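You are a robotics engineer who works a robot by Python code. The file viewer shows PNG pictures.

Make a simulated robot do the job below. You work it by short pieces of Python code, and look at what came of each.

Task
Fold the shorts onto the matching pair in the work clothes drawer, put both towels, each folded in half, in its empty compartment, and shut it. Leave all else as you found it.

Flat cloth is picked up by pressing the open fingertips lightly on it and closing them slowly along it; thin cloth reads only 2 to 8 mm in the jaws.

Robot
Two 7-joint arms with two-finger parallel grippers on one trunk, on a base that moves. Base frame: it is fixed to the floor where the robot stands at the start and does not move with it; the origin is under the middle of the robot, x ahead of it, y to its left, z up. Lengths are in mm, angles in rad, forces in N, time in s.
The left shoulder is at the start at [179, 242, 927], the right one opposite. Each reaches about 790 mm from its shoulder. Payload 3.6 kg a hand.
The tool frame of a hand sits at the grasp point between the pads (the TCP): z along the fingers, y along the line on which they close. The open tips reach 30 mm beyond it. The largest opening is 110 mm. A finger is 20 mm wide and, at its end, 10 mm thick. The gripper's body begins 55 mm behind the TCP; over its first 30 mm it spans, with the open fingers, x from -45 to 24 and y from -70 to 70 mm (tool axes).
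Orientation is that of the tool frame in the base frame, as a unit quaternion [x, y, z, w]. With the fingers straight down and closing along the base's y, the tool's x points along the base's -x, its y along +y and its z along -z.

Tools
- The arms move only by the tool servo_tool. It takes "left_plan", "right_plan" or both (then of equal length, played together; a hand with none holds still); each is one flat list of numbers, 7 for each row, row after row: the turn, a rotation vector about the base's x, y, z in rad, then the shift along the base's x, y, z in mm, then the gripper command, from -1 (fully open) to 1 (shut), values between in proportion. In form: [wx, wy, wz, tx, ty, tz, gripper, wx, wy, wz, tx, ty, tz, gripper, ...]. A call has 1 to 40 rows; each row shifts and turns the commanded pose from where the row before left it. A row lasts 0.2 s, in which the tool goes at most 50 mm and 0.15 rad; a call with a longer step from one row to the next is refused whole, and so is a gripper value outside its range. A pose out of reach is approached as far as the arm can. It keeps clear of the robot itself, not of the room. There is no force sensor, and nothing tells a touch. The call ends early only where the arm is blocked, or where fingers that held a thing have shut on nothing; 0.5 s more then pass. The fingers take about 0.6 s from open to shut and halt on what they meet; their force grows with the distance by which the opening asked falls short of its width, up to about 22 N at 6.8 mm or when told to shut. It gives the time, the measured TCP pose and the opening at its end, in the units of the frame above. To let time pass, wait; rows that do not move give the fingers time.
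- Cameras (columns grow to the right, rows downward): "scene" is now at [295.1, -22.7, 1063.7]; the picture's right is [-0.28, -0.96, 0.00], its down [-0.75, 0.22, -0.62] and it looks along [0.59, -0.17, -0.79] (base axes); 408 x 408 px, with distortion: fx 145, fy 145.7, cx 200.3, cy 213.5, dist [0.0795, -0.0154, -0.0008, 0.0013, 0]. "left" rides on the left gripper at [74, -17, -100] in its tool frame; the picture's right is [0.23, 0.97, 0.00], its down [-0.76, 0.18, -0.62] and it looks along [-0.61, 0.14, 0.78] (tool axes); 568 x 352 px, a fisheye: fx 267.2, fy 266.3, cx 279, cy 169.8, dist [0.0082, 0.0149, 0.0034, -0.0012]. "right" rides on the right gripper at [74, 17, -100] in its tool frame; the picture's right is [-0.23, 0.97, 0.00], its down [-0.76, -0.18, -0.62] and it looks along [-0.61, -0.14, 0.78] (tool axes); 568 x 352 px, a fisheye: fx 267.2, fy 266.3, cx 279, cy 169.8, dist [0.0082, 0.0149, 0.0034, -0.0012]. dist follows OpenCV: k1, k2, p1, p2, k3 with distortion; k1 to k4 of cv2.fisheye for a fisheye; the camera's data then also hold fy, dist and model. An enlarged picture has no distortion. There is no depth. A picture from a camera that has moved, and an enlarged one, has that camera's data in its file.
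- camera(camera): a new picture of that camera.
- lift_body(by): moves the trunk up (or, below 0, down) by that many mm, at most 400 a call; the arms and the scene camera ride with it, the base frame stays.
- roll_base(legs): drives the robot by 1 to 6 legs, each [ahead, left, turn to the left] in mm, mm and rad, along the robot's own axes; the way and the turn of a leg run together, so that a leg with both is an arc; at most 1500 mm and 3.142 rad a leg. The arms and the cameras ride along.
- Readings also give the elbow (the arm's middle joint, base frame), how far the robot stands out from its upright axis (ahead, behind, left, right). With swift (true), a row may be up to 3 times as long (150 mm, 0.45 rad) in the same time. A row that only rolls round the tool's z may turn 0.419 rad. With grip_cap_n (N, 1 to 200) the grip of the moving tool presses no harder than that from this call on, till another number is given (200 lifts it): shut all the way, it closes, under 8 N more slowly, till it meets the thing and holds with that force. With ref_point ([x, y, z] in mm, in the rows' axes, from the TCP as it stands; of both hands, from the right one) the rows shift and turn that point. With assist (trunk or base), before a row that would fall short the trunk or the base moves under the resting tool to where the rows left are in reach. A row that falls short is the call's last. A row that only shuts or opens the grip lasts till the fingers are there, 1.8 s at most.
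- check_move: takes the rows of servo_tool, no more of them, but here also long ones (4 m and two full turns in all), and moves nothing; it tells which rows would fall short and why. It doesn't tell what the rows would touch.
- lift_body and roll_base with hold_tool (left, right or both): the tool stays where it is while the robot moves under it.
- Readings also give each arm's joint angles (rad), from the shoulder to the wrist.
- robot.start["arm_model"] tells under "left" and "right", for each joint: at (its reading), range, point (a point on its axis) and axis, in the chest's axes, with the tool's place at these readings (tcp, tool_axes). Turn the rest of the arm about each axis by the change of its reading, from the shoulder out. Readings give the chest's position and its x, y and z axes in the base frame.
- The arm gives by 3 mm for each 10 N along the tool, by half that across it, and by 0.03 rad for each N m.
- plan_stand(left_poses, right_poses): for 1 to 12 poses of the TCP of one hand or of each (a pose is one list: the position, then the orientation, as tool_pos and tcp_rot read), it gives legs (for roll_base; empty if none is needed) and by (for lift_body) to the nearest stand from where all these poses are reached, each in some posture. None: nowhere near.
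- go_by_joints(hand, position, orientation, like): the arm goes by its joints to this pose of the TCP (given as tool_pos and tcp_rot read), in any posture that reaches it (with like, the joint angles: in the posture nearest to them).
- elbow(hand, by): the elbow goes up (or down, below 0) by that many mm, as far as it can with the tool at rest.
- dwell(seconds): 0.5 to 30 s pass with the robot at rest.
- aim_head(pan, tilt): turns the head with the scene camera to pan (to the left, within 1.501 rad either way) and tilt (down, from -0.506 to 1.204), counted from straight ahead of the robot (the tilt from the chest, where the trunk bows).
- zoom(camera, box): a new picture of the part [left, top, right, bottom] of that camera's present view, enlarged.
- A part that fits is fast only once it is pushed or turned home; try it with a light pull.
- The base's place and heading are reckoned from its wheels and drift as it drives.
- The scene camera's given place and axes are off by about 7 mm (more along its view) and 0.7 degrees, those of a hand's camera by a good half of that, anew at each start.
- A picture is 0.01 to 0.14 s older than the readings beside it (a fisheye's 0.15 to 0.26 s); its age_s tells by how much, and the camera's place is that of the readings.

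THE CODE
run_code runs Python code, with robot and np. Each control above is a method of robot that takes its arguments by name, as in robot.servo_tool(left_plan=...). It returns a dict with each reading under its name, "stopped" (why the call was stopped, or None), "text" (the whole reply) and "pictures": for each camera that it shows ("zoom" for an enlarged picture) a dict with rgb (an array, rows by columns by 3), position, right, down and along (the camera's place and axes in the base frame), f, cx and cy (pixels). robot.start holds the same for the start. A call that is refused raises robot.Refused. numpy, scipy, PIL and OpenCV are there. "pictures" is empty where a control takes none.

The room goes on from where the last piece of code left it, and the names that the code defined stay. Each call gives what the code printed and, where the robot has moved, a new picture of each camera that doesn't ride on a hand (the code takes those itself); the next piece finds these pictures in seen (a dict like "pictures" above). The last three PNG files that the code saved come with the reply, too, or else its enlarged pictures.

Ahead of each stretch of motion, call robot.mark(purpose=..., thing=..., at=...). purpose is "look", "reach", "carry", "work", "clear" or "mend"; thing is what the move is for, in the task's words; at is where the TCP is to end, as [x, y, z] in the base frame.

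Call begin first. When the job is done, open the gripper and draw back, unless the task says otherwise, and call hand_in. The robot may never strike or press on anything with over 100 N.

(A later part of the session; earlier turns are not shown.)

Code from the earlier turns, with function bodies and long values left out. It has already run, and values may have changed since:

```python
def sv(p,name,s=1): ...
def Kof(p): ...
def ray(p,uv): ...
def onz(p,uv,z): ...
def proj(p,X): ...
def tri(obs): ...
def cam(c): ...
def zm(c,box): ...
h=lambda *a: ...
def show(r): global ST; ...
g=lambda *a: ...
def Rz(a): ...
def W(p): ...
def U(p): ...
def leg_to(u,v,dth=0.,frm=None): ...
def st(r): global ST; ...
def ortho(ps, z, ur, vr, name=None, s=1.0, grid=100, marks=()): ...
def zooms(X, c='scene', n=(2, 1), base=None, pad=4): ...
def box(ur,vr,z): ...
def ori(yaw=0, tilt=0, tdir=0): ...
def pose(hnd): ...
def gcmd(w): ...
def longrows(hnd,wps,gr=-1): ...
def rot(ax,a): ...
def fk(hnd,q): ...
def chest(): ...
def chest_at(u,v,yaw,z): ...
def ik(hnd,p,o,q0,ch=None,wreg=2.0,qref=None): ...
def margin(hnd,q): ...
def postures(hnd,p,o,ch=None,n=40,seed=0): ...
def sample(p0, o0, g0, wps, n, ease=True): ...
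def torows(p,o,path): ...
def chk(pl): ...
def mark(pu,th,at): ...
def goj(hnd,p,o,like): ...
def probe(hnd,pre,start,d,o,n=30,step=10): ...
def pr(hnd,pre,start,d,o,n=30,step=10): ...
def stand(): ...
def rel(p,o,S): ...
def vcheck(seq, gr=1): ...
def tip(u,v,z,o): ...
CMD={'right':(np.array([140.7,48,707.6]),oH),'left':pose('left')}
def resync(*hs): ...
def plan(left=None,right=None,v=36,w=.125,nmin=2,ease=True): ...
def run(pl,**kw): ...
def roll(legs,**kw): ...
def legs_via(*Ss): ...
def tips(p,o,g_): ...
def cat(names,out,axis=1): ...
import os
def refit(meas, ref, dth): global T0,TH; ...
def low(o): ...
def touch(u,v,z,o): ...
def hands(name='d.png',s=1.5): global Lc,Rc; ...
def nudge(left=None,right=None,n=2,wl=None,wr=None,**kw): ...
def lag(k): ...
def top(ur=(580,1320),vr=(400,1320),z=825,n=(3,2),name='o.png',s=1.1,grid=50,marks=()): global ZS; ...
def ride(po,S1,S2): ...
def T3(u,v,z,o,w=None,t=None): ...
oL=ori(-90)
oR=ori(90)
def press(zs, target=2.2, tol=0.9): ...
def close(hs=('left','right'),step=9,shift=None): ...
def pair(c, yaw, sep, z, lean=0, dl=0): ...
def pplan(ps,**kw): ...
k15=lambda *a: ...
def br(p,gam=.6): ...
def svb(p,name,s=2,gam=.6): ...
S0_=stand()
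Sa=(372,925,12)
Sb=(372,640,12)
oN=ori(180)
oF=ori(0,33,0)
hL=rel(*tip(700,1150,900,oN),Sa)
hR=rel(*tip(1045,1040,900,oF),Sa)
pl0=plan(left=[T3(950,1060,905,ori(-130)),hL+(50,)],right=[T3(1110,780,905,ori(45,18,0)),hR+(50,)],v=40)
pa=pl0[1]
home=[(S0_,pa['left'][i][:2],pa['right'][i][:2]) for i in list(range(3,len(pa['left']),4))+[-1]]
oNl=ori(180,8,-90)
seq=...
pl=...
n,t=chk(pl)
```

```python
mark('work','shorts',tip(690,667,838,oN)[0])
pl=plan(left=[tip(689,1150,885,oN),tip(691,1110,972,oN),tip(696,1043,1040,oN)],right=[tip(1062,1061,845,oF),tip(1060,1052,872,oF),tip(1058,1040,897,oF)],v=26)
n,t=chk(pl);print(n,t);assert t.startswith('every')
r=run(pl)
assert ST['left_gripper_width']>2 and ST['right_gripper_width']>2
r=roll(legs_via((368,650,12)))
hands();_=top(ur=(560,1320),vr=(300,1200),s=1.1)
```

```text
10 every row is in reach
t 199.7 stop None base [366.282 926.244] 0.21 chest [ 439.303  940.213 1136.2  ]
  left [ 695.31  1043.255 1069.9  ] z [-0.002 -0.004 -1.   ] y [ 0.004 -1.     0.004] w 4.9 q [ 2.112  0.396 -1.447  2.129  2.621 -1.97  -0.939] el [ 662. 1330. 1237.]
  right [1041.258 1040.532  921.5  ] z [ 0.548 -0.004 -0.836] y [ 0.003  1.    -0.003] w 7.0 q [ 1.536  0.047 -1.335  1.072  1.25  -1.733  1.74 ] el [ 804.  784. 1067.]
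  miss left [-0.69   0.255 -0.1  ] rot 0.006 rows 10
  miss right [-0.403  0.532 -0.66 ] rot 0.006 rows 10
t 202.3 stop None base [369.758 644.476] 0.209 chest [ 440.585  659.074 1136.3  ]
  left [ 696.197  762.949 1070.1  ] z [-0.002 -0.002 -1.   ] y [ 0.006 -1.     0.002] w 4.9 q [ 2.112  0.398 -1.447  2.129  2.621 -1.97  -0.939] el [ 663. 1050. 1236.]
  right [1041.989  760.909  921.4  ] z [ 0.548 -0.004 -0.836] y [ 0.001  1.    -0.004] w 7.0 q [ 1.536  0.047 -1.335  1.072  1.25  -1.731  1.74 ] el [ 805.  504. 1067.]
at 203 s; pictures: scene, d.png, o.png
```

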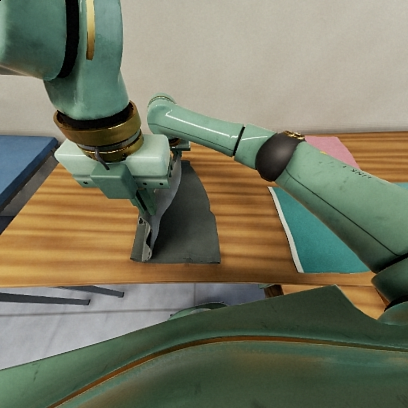

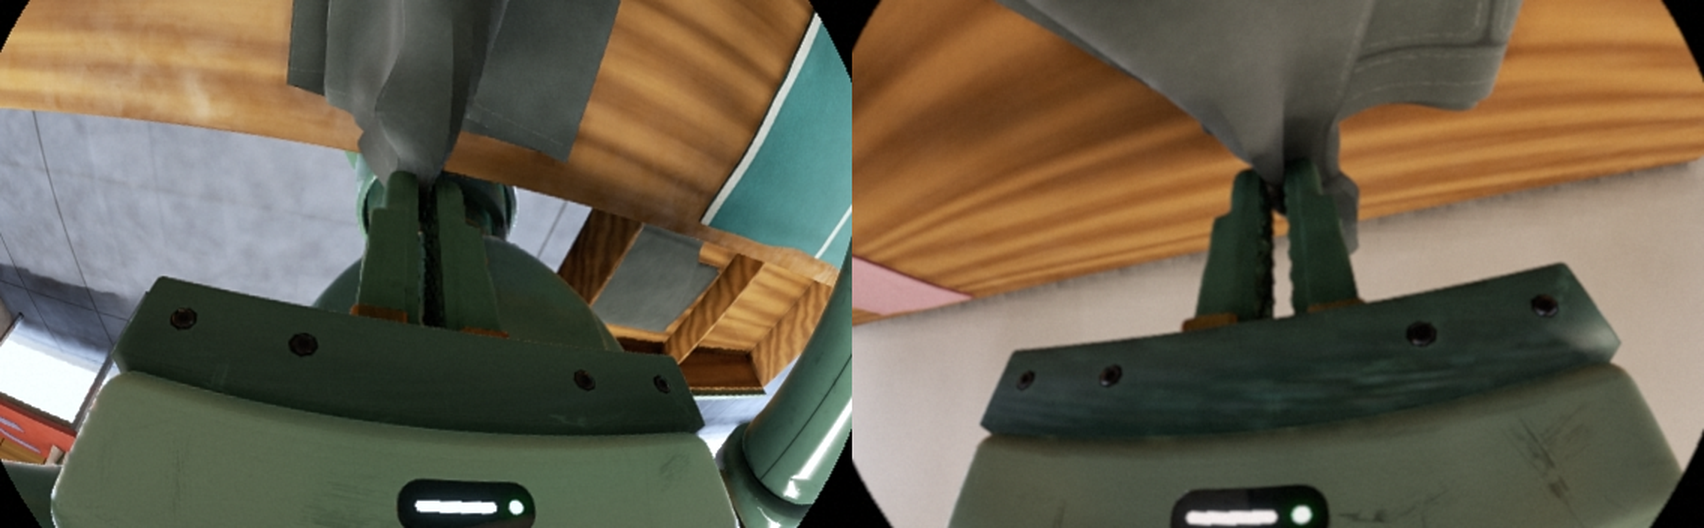

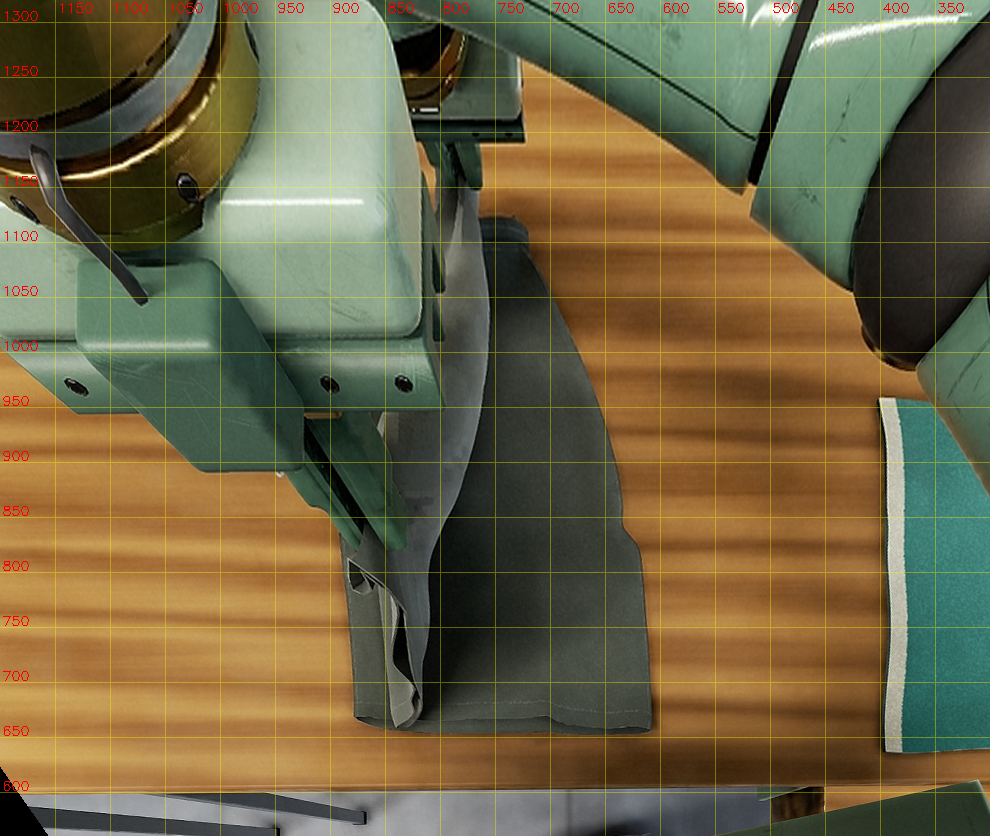

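```python
pl=plan(left=[T3(695,852,1052,oN),T3(694,858,1026,oN),T3(692,782,968,oN),T3(690,705,897,oN),T3(688,669,838,oN)],
        right=[T3(1058,785,900,oF),T3(1059,785,895,oF),T3(1060,775,878,oF),T3(1061,767,856,oF),T3(1062,762,836,oF)],v=24)
n,t=chk(pl);print(n,t);assert t.startswith('every')
r=run(pl)
r=run(plan(left=[(CMD['left'][0]+[0,0,4],None,110)],right=[(CMD['right'][0]+[0,0,5],None,110)],nmin=3,ease=False))
hands();_=top(ur=(560,1250),vr=(450,1050),s=1.3,n=(2,2),z=830)
```

```text
17 every row is in reach
t 207.1 stop None base [369.789 644.791] 0.209 chest [ 440.842  659.748 1135.5  ]
  left [688.343 669.571 868.   ] z [-0.004 -0.002 -1.   ] y [ 0.002 -1.     0.002] w 4.9 q [ 1.616  0.068 -1.698  2.018  1.951 -1.829 -0.81 ] el [ 713.  957. 1081.]
  right [1045.575  761.828  862.1  ] z [ 0.548 -0.004 -0.836] y [ 0.001  1.    -0.004] w 7.0 q [ 1.449  0.017 -1.368  0.976  1.124 -1.578  1.682] el [ 796.  512. 1039.]
  miss left [0.343 0.571 0.   ] rot 0.005 rows 17
  miss right [-0.086 -0.172  0.94 ] rot 0.006 rows 17
t 208.0 stop None base [369.789 644.791] 0.209 chest [ 440.939  659.77  1135.5  ]
  left [687.572 669.806 871.8  ] z [ 0.004 -0.002 -1.   ] y [ 0.002 -1.     0.002] w 109.9 q [ 1.628  0.068 -1.696  2.028  1.957 -1.831 -0.799] el [ 713.  957. 1084.]
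  right [1045.508  762.121  867.   ] z [ 0.544 -0.002 -0.839] y [ 0.     1.    -0.003] w 109.6 q [ 1.454  0.019 -1.361  0.984  1.134 -1.593  1.686] el [ 798.  512. 1041.]
  miss left [-0.428  0.806 -0.2  ] rot 0.005 rows 3
  miss right [-0.153  0.121  0.84 ] rot 0.003 rows 3
at 208 s; pictures: scene, d.png, o.png
```

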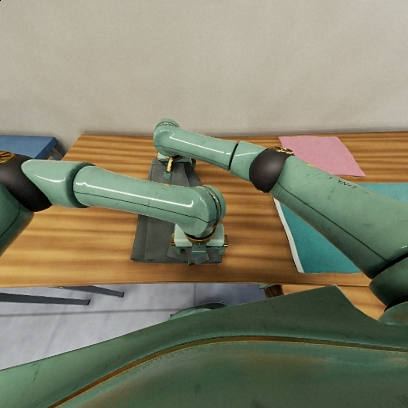

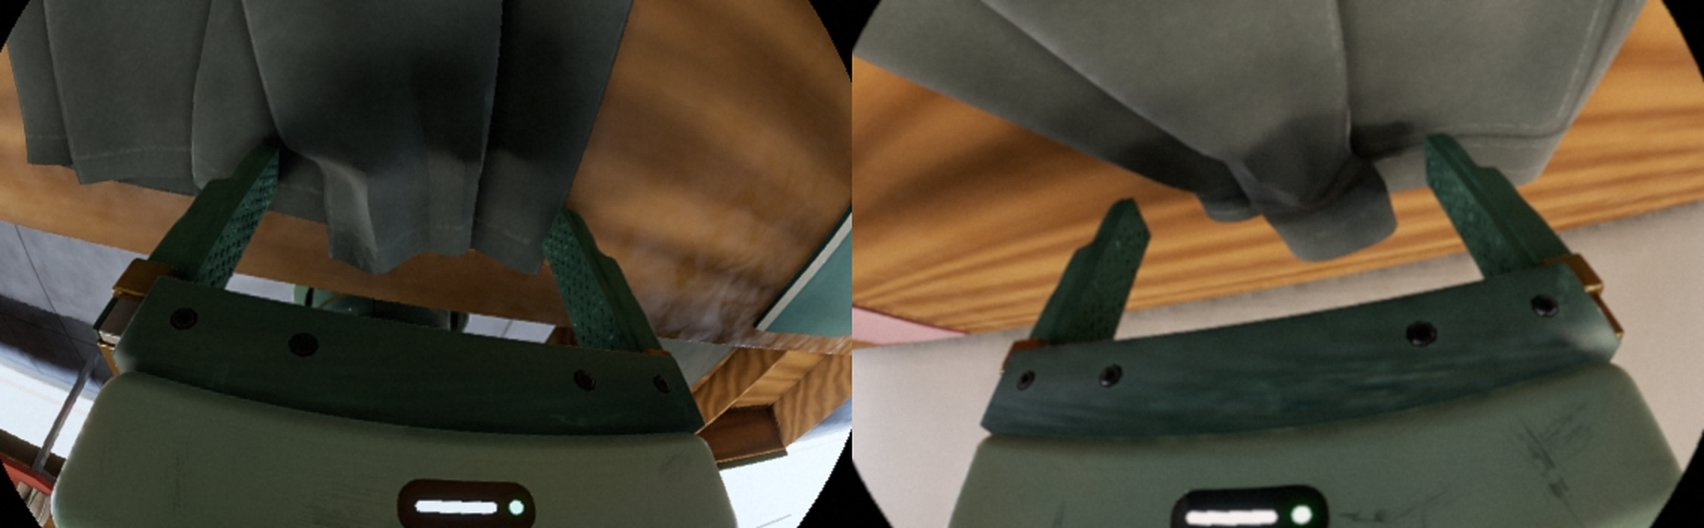

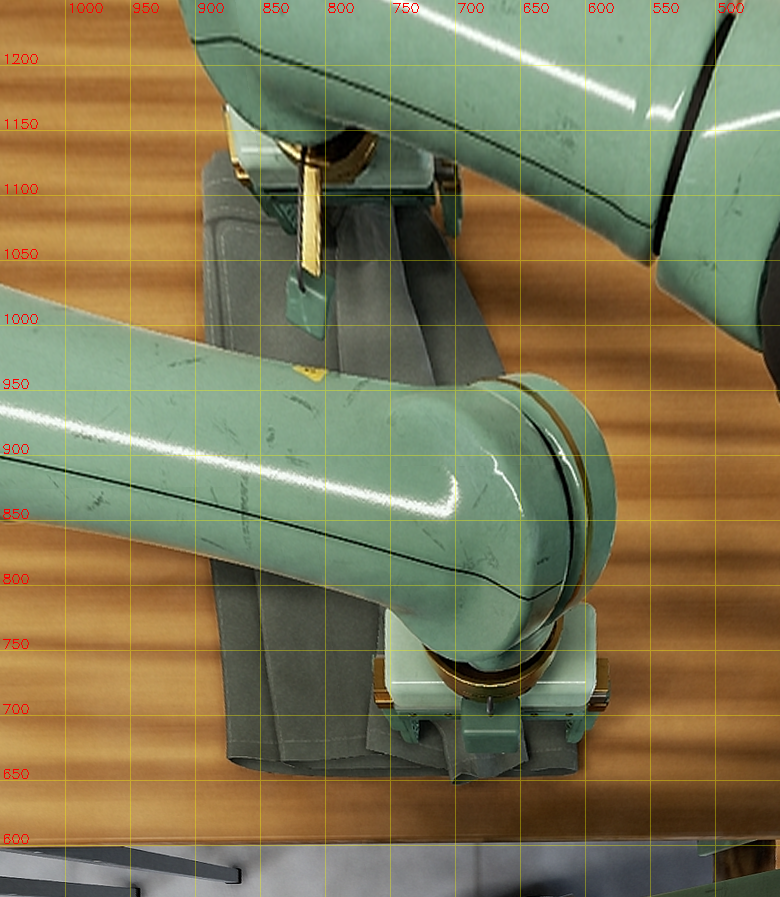

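```python
def padtip(u,v,z,o,w=110):
    # the finger on the +v side: its pad's end at (u,v), its lowest corner at z
    s=np.sign(o.apply([0,1,0])[1]);pad=o.apply([0,s*w/2,30])
    lo=min(o.apply([x,s*y,30])[2] for x in(-10,10) for y in(w/2,w/2+10))
    return (np.array([u-pad[0],v-pad[1],z-lo]),o)
o4=ori(180,4,-90);o12=ori(180,12,-90)
pl=plan(left=[padtip(694,738,835.5,oN),padtip(696,700,833,o4),padtip(700,640,831.5,o12),padtip(702,580,832,o12),padtip(705,580,875,o12)],
        right=[padtip(1055,815,827,oF),padtip(1052,785,826.5,oF),padtip(1050,735,826.5,oF),padtip(1048,685,827,oF),padtip(1040,670,875,oF)],v=16)
n,t=chk(pl);print(n,t);assert t.startswith('every')
r=run(pl)
hands();_=top(ur=(560,1250),vr=(450,1050),s=1.3,n=(2,2),z=830)
```

```text
16 every row is in reach
t 212.0 stop None base [369.789 644.791] 0.209 chest [ 440.571  659.584 1136.5  ]
  left [705.014 533.372 917.9  ] z [-0.001 -0.208 -0.978] y [ 0.    -0.978  0.208] w 109.9 q [ 1.574 -0.239 -1.525  1.691  1.916 -1.78  -0.881] el [ 714.  861. 1077.]
  right [1023.059  614.855  906.3  ] z [ 0.544 -0.002 -0.839] y [ 0.     1.    -0.003] w 109.6 q [ 1.452  0.539 -1.337  1.623  1.306 -1.77   1.808] el [ 802.  351. 1051.]
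  miss left [0.014 0.932 0.041] rot 0.001 rows 16
  miss right [-0.601 -0.145  0.693] rot 0.003 rows 16
at 212 s; pictures: scene, d.png, o.png
```

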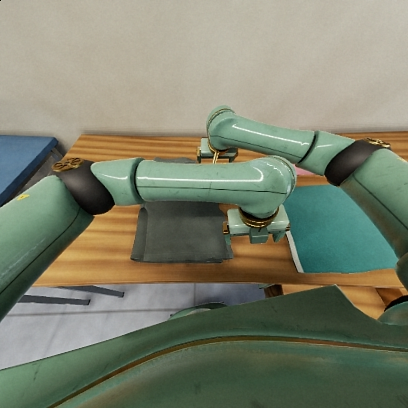

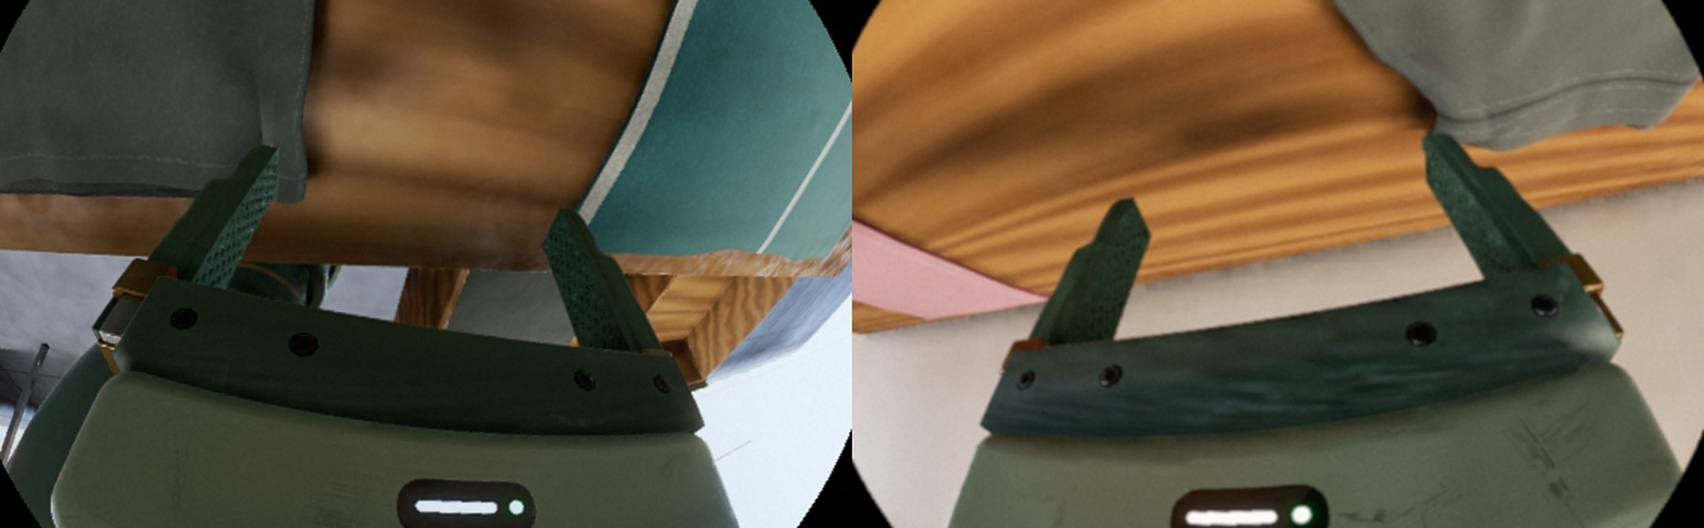

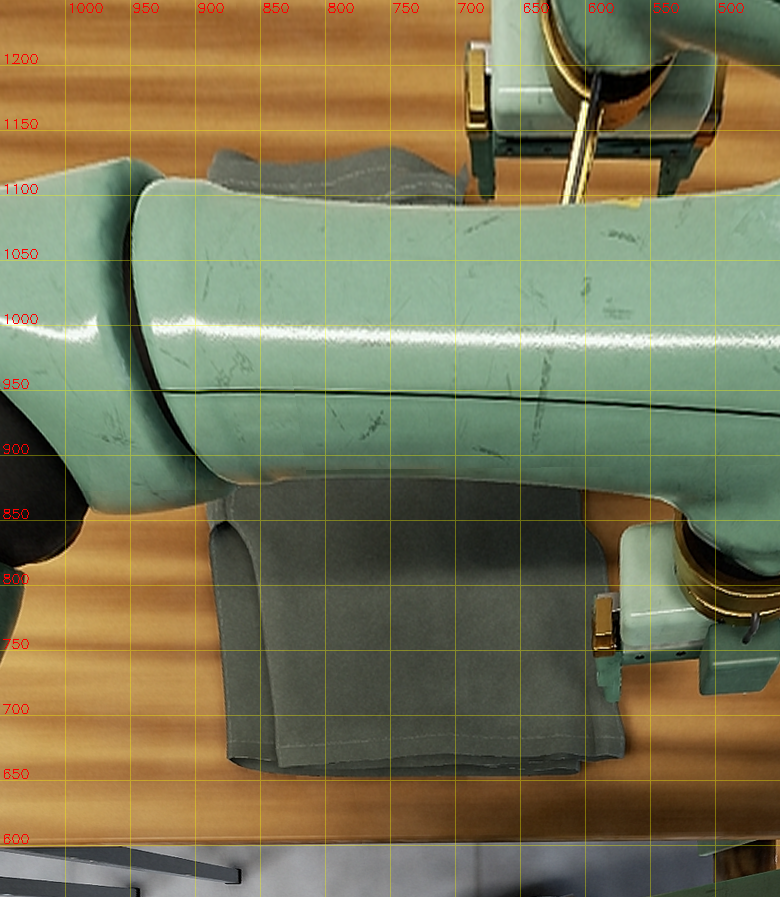

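```python
mark('reach','shorts',tip(890,855,828,oL)[0])
pl=plan(left=[T3(760,720,900,ori(-150,5,-90)),T3(885,858,885,oL,110)],right=[T3(980,570,905,ori(40,18,0)),T3(890,625,885,oR,110)],v=40)
n,t=chk(pl);print(n,t);assert t.startswith('every')
r=run(pl)
hands();_=top(ur=(560,1250),vr=(450,1050),s=1.3,n=(2,2),z=828)
```

```text
14 every row is in reach
t 215.2 stop None base [369.789 644.791] 0.209 chest [ 440.376  659.539 1137.2  ]
  left [885.664 859.138 914.   ] z [-0.005  0.004 -1.   ] y [ 1.     0.006 -0.005] w 109.9 q [ 1.784  0.412 -1.686  1.494  2.143 -1.772 -0.147] el [ 678. 1058. 1135.]
  right [889.895 624.927 916.   ] z [ 0.001  0.002 -1.   ] y [-1.    -0.003 -0.001] w 109.6 q [ 1.536  0.55  -1.353  1.754  2.107 -2.096  0.522] el [ 807.  349. 1075.]
  miss left [ 0.664  1.138 -1.   ] rot 0.008 rows 14
  miss right [-0.105 -0.073  1.   ] rot 0.004 rows 14
at 215 s; pictures: scene, d.png, o.png
```

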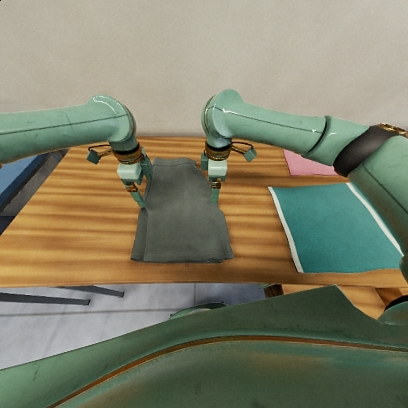

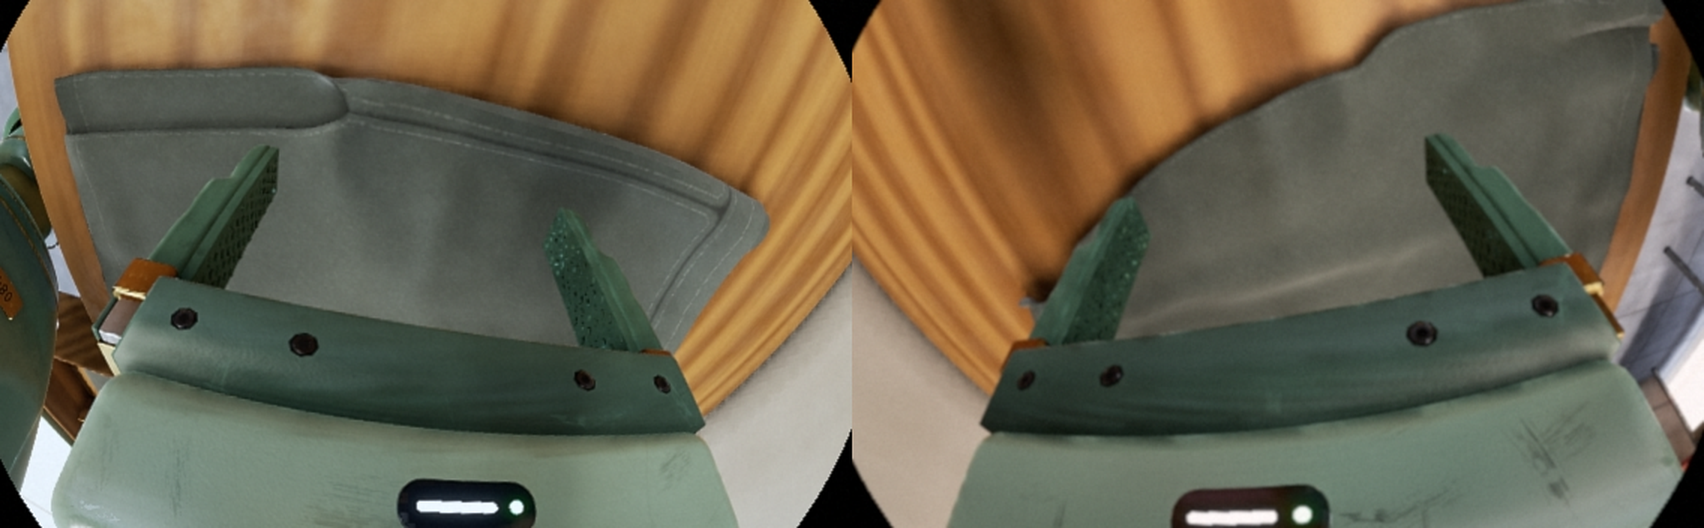

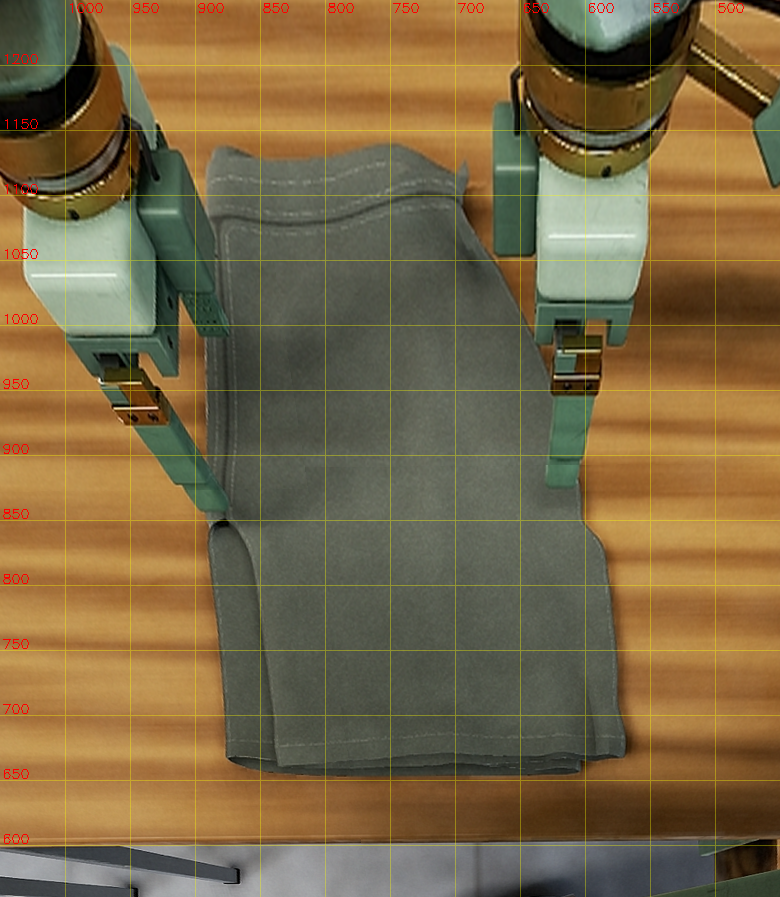

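```python
pl=plan(left=[T3(886,845,843,oL,110,2),T3(886,845,823,oL,110,3)],right=[T3(886,663,840,oR,110,2),T3(886,663,817,oR,110,3)],v=18)
n,t=chk(pl);print(n,t);assert t.startswith('every')
r=run(pl)
press(('left','right'),target=5.5,tol=1.3)
mark('work','shorts',CMD['left'][0])
r=close(step=10)
hands();_=top(ur=(560,1250),vr=(450,1050),s=1.3,n=(2,2),z=828)
```

```text
9 every row is in reach
t 217.1 stop None base [369.767 644.889] 0.209 chest [ 438.869  659.401 1137.5  ]
  left [885.866 845.646 858.3  ] z [ 0.005  0.006 -1.   ] y [1.    0.004 0.005] w 109.9 q [ 1.667  0.367 -1.696  1.45   1.998 -1.677 -0.173] el [ 683. 1046. 1100.]
  right [885.407 663.083 850.6  ] z [-0.003  0.002 -1.   ] y [-1.    -0.     0.003] w 109.6 q [ 1.401  0.422 -1.372  1.628  1.902 -1.991  0.459] el [ 803.  386. 1033.]
  miss left [-0.134  0.646  5.3  ] rot 0.009 rows 9
  miss right [-0.593  0.083  3.6  ] rot 0.004 rows 9
t 217.5 stop None base [369.789 644.791] 0.209 chest [ 438.772  659.379 1137.3  ]
  left [885.888 845.549 858.3  ] z [ 0.005  0.006 -1.   ] y [1.    0.004 0.005] w 109.9 q [ 1.667  0.368 -1.696  1.45   1.998 -1.677 -0.173] el [ 683. 1046. 1100.]
  right [885.483 663.203 850.4  ] z [-0.003  0.002 -1.   ] y [-1.    -0.     0.003] w 109.6 q [ 1.401  0.422 -1.372  1.627  1.904 -1.991  0.459] el [ 803.  386. 1033.]
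  miss right [-0.517  0.203  5.3  ] rot 0.004 rows 1
{'left': array([-0.112,  0.549,  5.3  ]), 'right': array([-0.517,  0.203,  5.3  ])}
t 222.6 stop None base [369.789 644.791] 0.209 chest [ 438.892  659.304 1137.3  ]
  left [885.738 845.309 859.3  ] z [ 0.008 -0.003 -1.   ] y [1.    0.004 0.007] w 10.4 q [ 1.665  0.374 -1.691  1.456  1.995 -1.672 -0.176] el [ 683. 1048. 1099.]
  right [885.82  663.075 850.9  ] z [ 0.005  0.006 -1.   ] y [-1.     0.004 -0.005] w 12.8 q [ 1.388  0.422 -1.354  1.634  1.892 -2.005  0.469] el [ 802.  385. 1030.]
{'left': array([-0.262,  0.309,  6.3  ]), 'right': array([-0.18 ,  0.075,  5.8  ])}
at 223 s; pictures: scene, d.png, o.png
```

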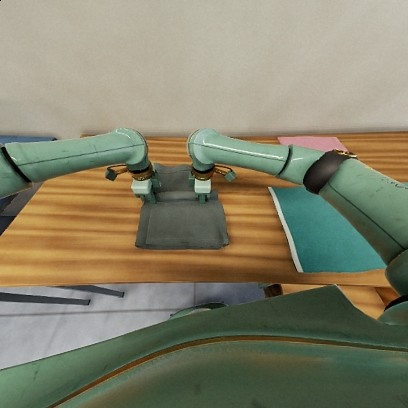

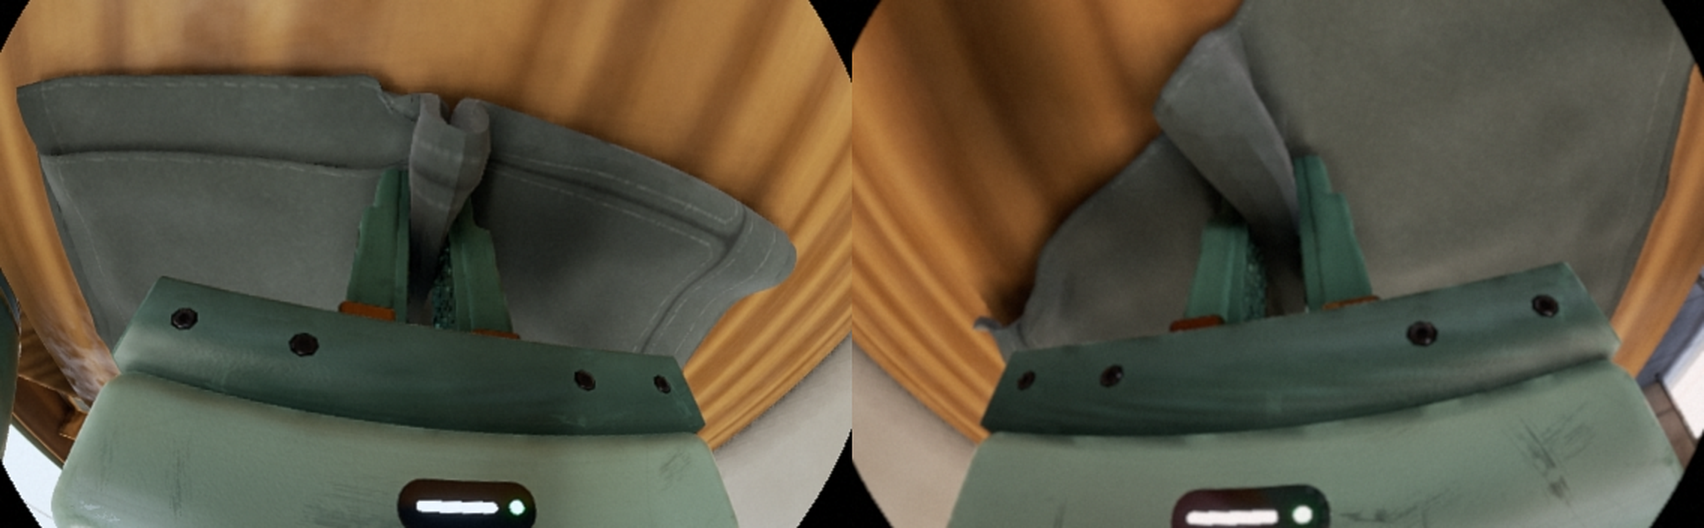

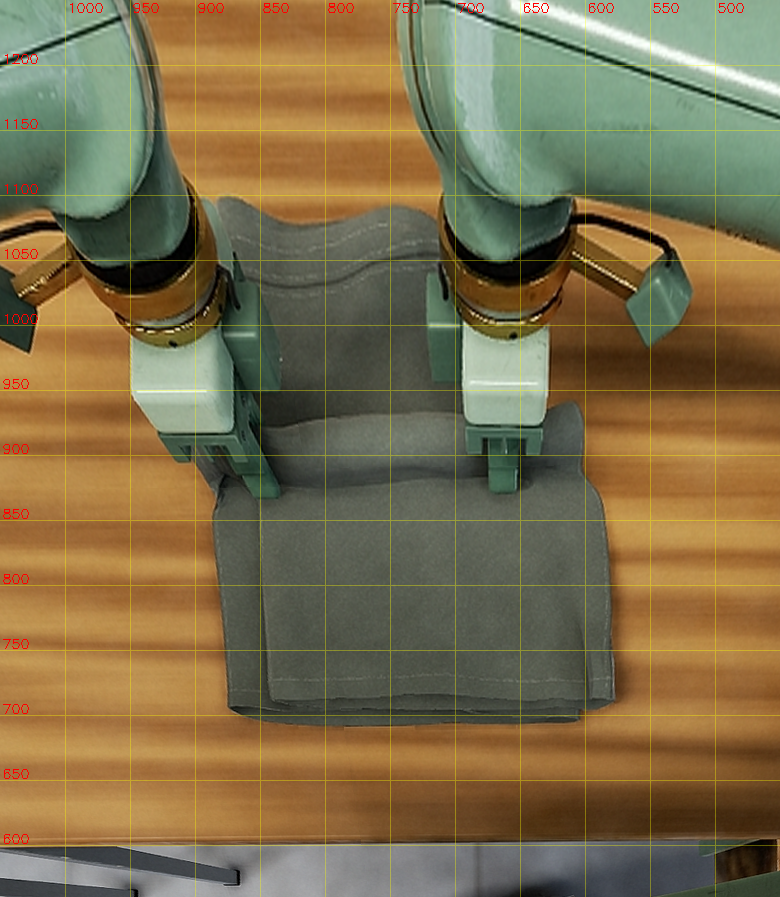

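```python
mark('carry','shorts',pair((880,755),12,184,1045)[0][0])
pl=pplan([pair((886,754),0,183,900,dl=6),pair((884,754),4,184,980,dl=6),pair((880,755),12,184,1045,dl=6)],v=22)
n,t=chk(pl);print(n,t);assert t.startswith('every')
r=run(pl)
hands();svb(zm('scene',[100,100,270,270]),'a.png',2.2,.7)
```

```text
10 every row is in reach
t 225.2 stop None base [369.789 644.791] 0.209 chest [ 441.179  659.62  1135.3  ]
  left [ 860.951  845.611 1081.1  ] z [-0.005 -0.004 -1.   ] y [ 0.977  0.211 -0.006] w 8.1 q [ 2.168  0.407 -1.691  1.518  2.597 -1.993  0.19 ] el [ 658. 1052. 1244.]
  right [ 899.94   665.471 1076.   ] z [-0.003 -0.001 -1.   ] y [-0.978 -0.208  0.003] w 11.6 q [ 1.934  0.386 -1.37   1.515  2.576 -2.33   0.456] el [ 817.  400. 1186.]
  miss left [0.079 0.621 0.1  ] rot 0.007 rows 10
  miss right [0.812 0.461 1.   ] rot 0.003 rows 10
at 226 s; pictures: scene, d.png, a.png
```

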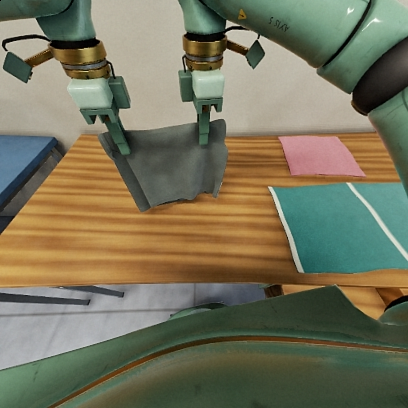

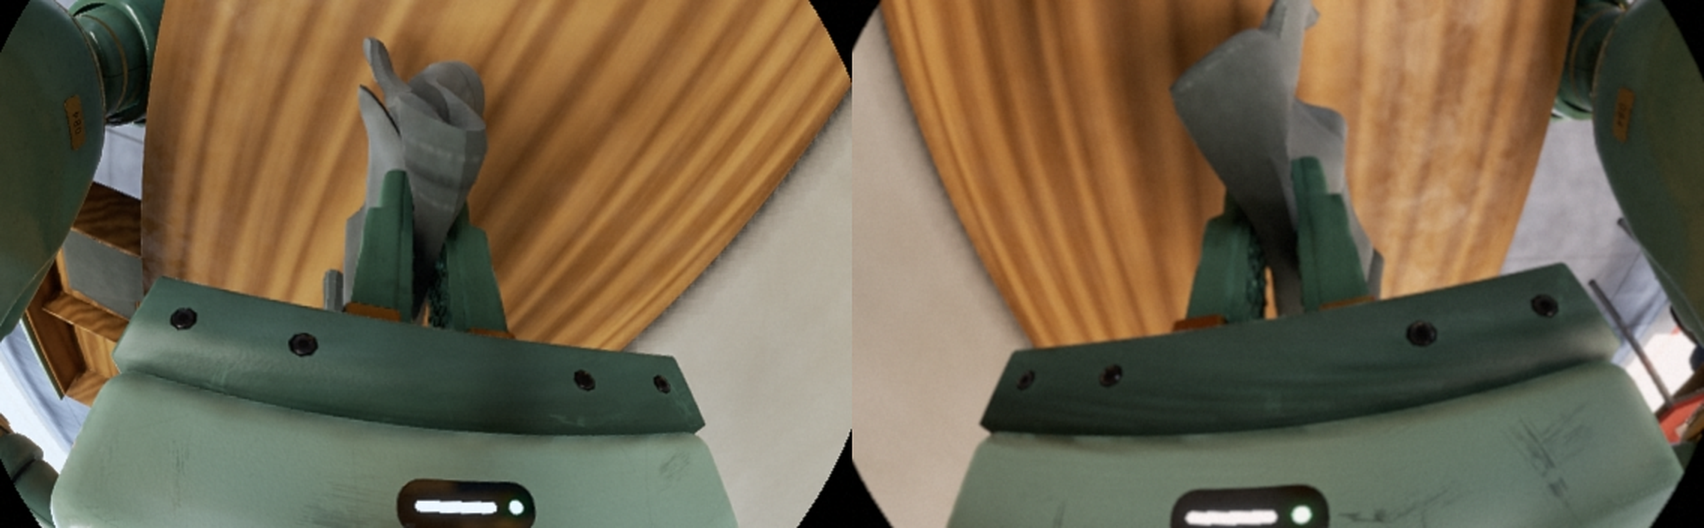

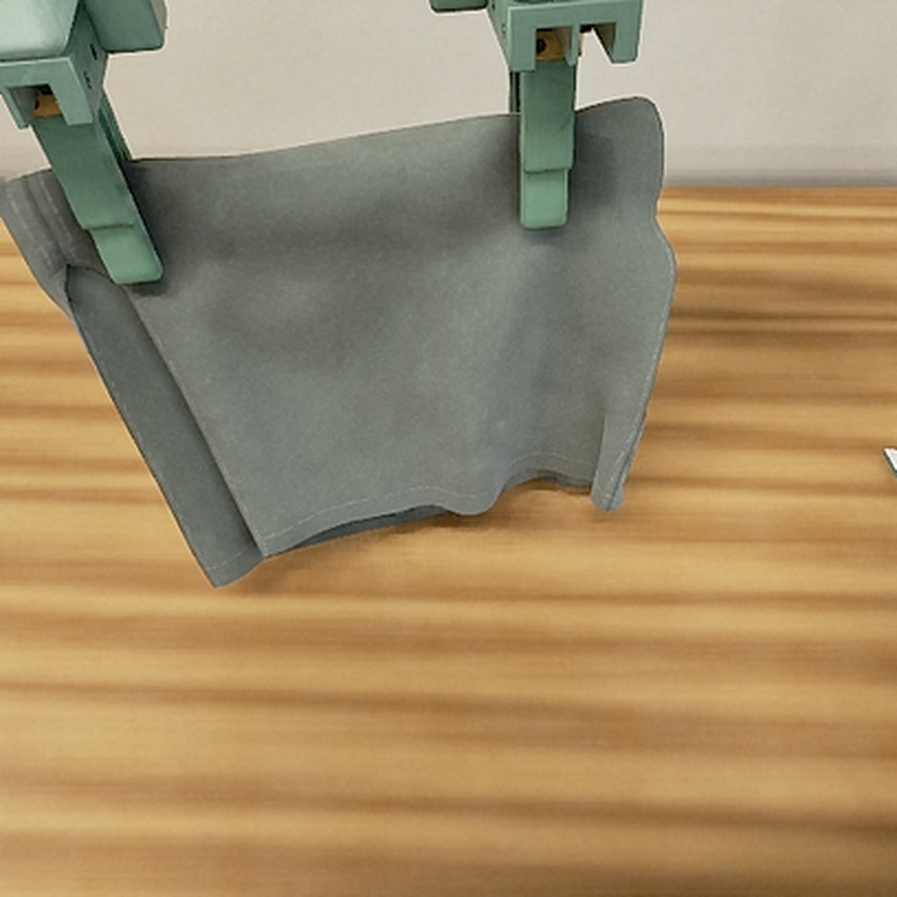

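```python
mark('carry','shorts',[540,338,1081])
r=roll(legs_via((20,650,0),(20,250,0)))
hands();S8=cam('scene');svb(S8,'s.png',2.5,.8)
_=top(ur=(150,750),vr=(-100,550),z=668,s=1.4,n=(2,2))
```

```text
t 231.2 stop None base [  9.051 239.74 ] 0.012 chest [  83.222  241.459 1135.5  ]
  left [ 531.163  342.075 1080.7  ] z [-0.005 -0.003 -1.   ] y [ 1.     0.016 -0.005] w 8.1 q [ 2.168  0.405 -1.693  1.517  2.595 -1.993  0.188] el [ 373.  584. 1244.]
  right [ 534.185  157.741 1075.1  ] z [-0.003 -0.    -1.   ] y [-1.    -0.013  0.003] w 11.6 q [ 1.932  0.387 -1.37   1.518  2.574 -2.328  0.456] el [ 402.  -87. 1186.]
at 233 s; pictures: scene, d.png, s.png, o.png
```

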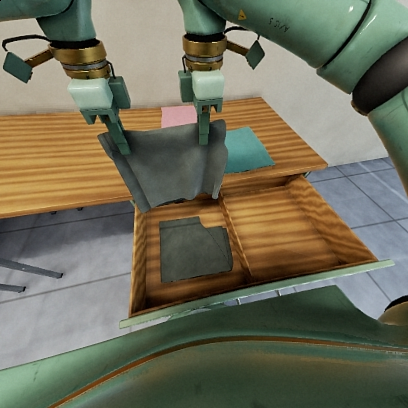

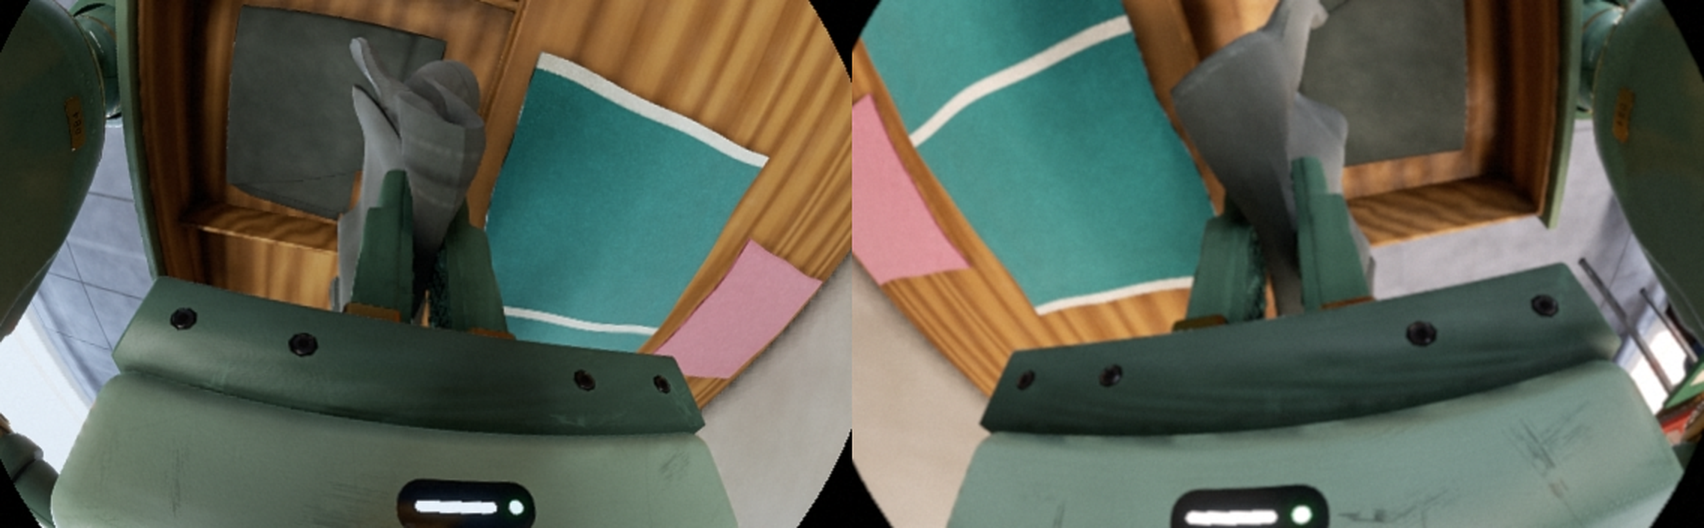

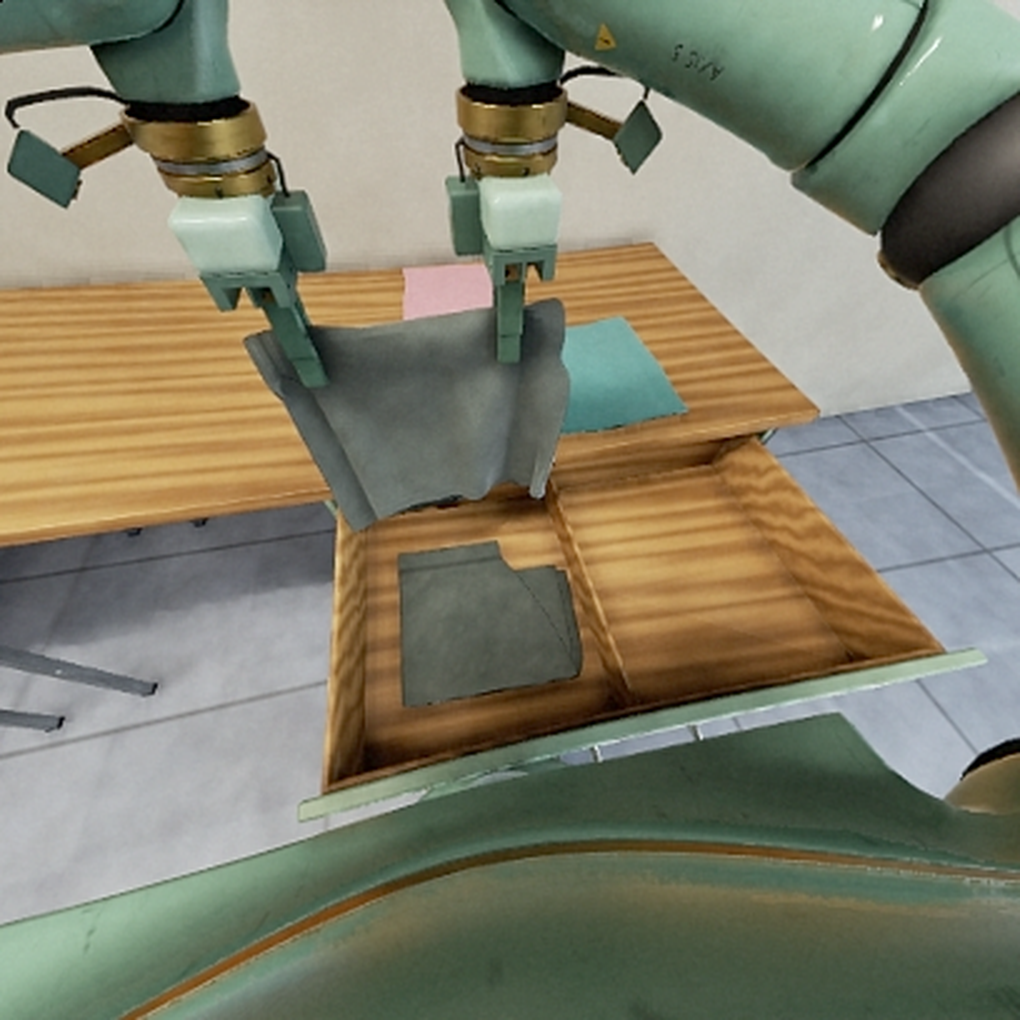

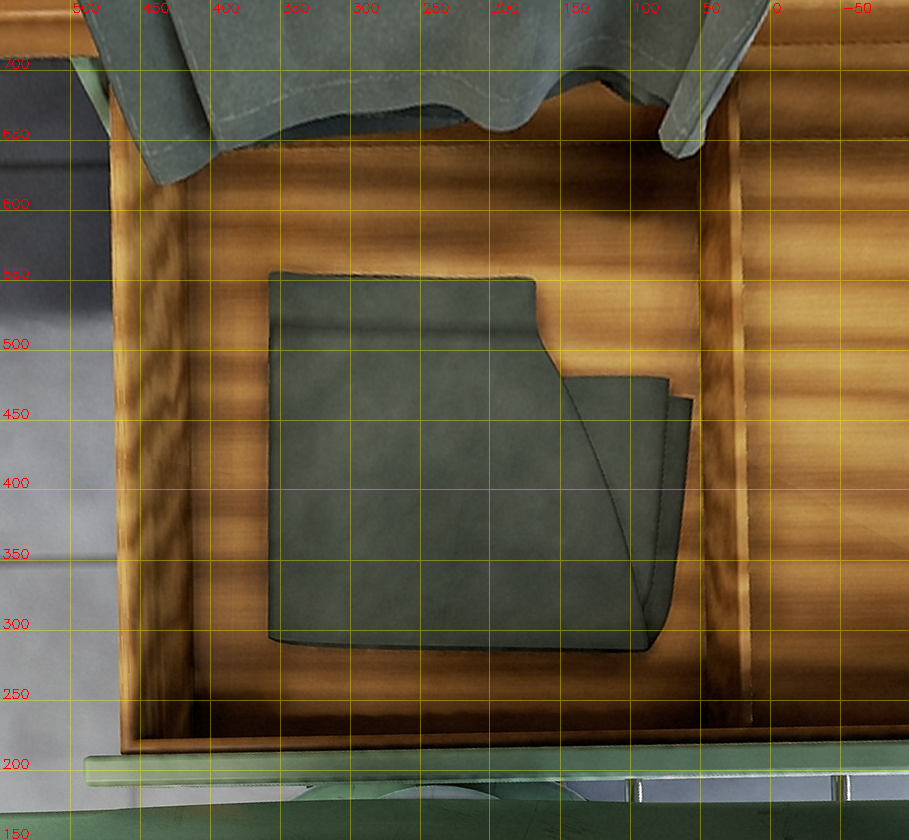

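```python
mark('carry','shorts',pair((338,236),1,184,697,dl=6)[0][0])
pl=pplan([pair((540,240),1,184,960,dl=6),pair((572,236),1,184,885,dl=6),pair((525,236),1,184,853,dl=6),pair((455,236),1,184,805,dl=6),pair((390,236),1,184,748,dl=6),pair((340,236),1,184,698,lean=4,dl=6)],v=28)
n,t=chk(pl);print(n,t);assert t.startswith('every')
r=run(pl)
hands();svb(cam('scene'),'s.png',2.5,.8)
svb(zm('scene',[135,190,255,310]),'a.png',2.2,.65)
```

```text
18 every row is in reach
t 236.7 stop None base [  9.082 240.055] 0.012 chest [  82.646  241.738 1136.   ]
  left [335.43  328.764 734.3  ] z [ 0.07  -0.002 -0.998] y [0.997 0.014 0.07 ] w 8.1 q [ 1.435  0.438 -2.014  2.131  1.358 -1.538  0.752] el [ 370.  596. 1024.]
  right [338.319 145.015 728.8  ] z [ 0.066 -0.001 -0.998] y [-0.998 -0.014 -0.066] w 11.6 q [ 0.976  0.579 -1.543  2.145  1.351 -1.93   0.604] el [ 303. -143.  936.]
  miss left [-0.872  0.814  0.373] rot 0.004 rows 18
  miss right [-1.195  1.037  0.873] rot 0.006 rows 18
at 237 s; pictures: scene, d.png, s.png, a.png
```

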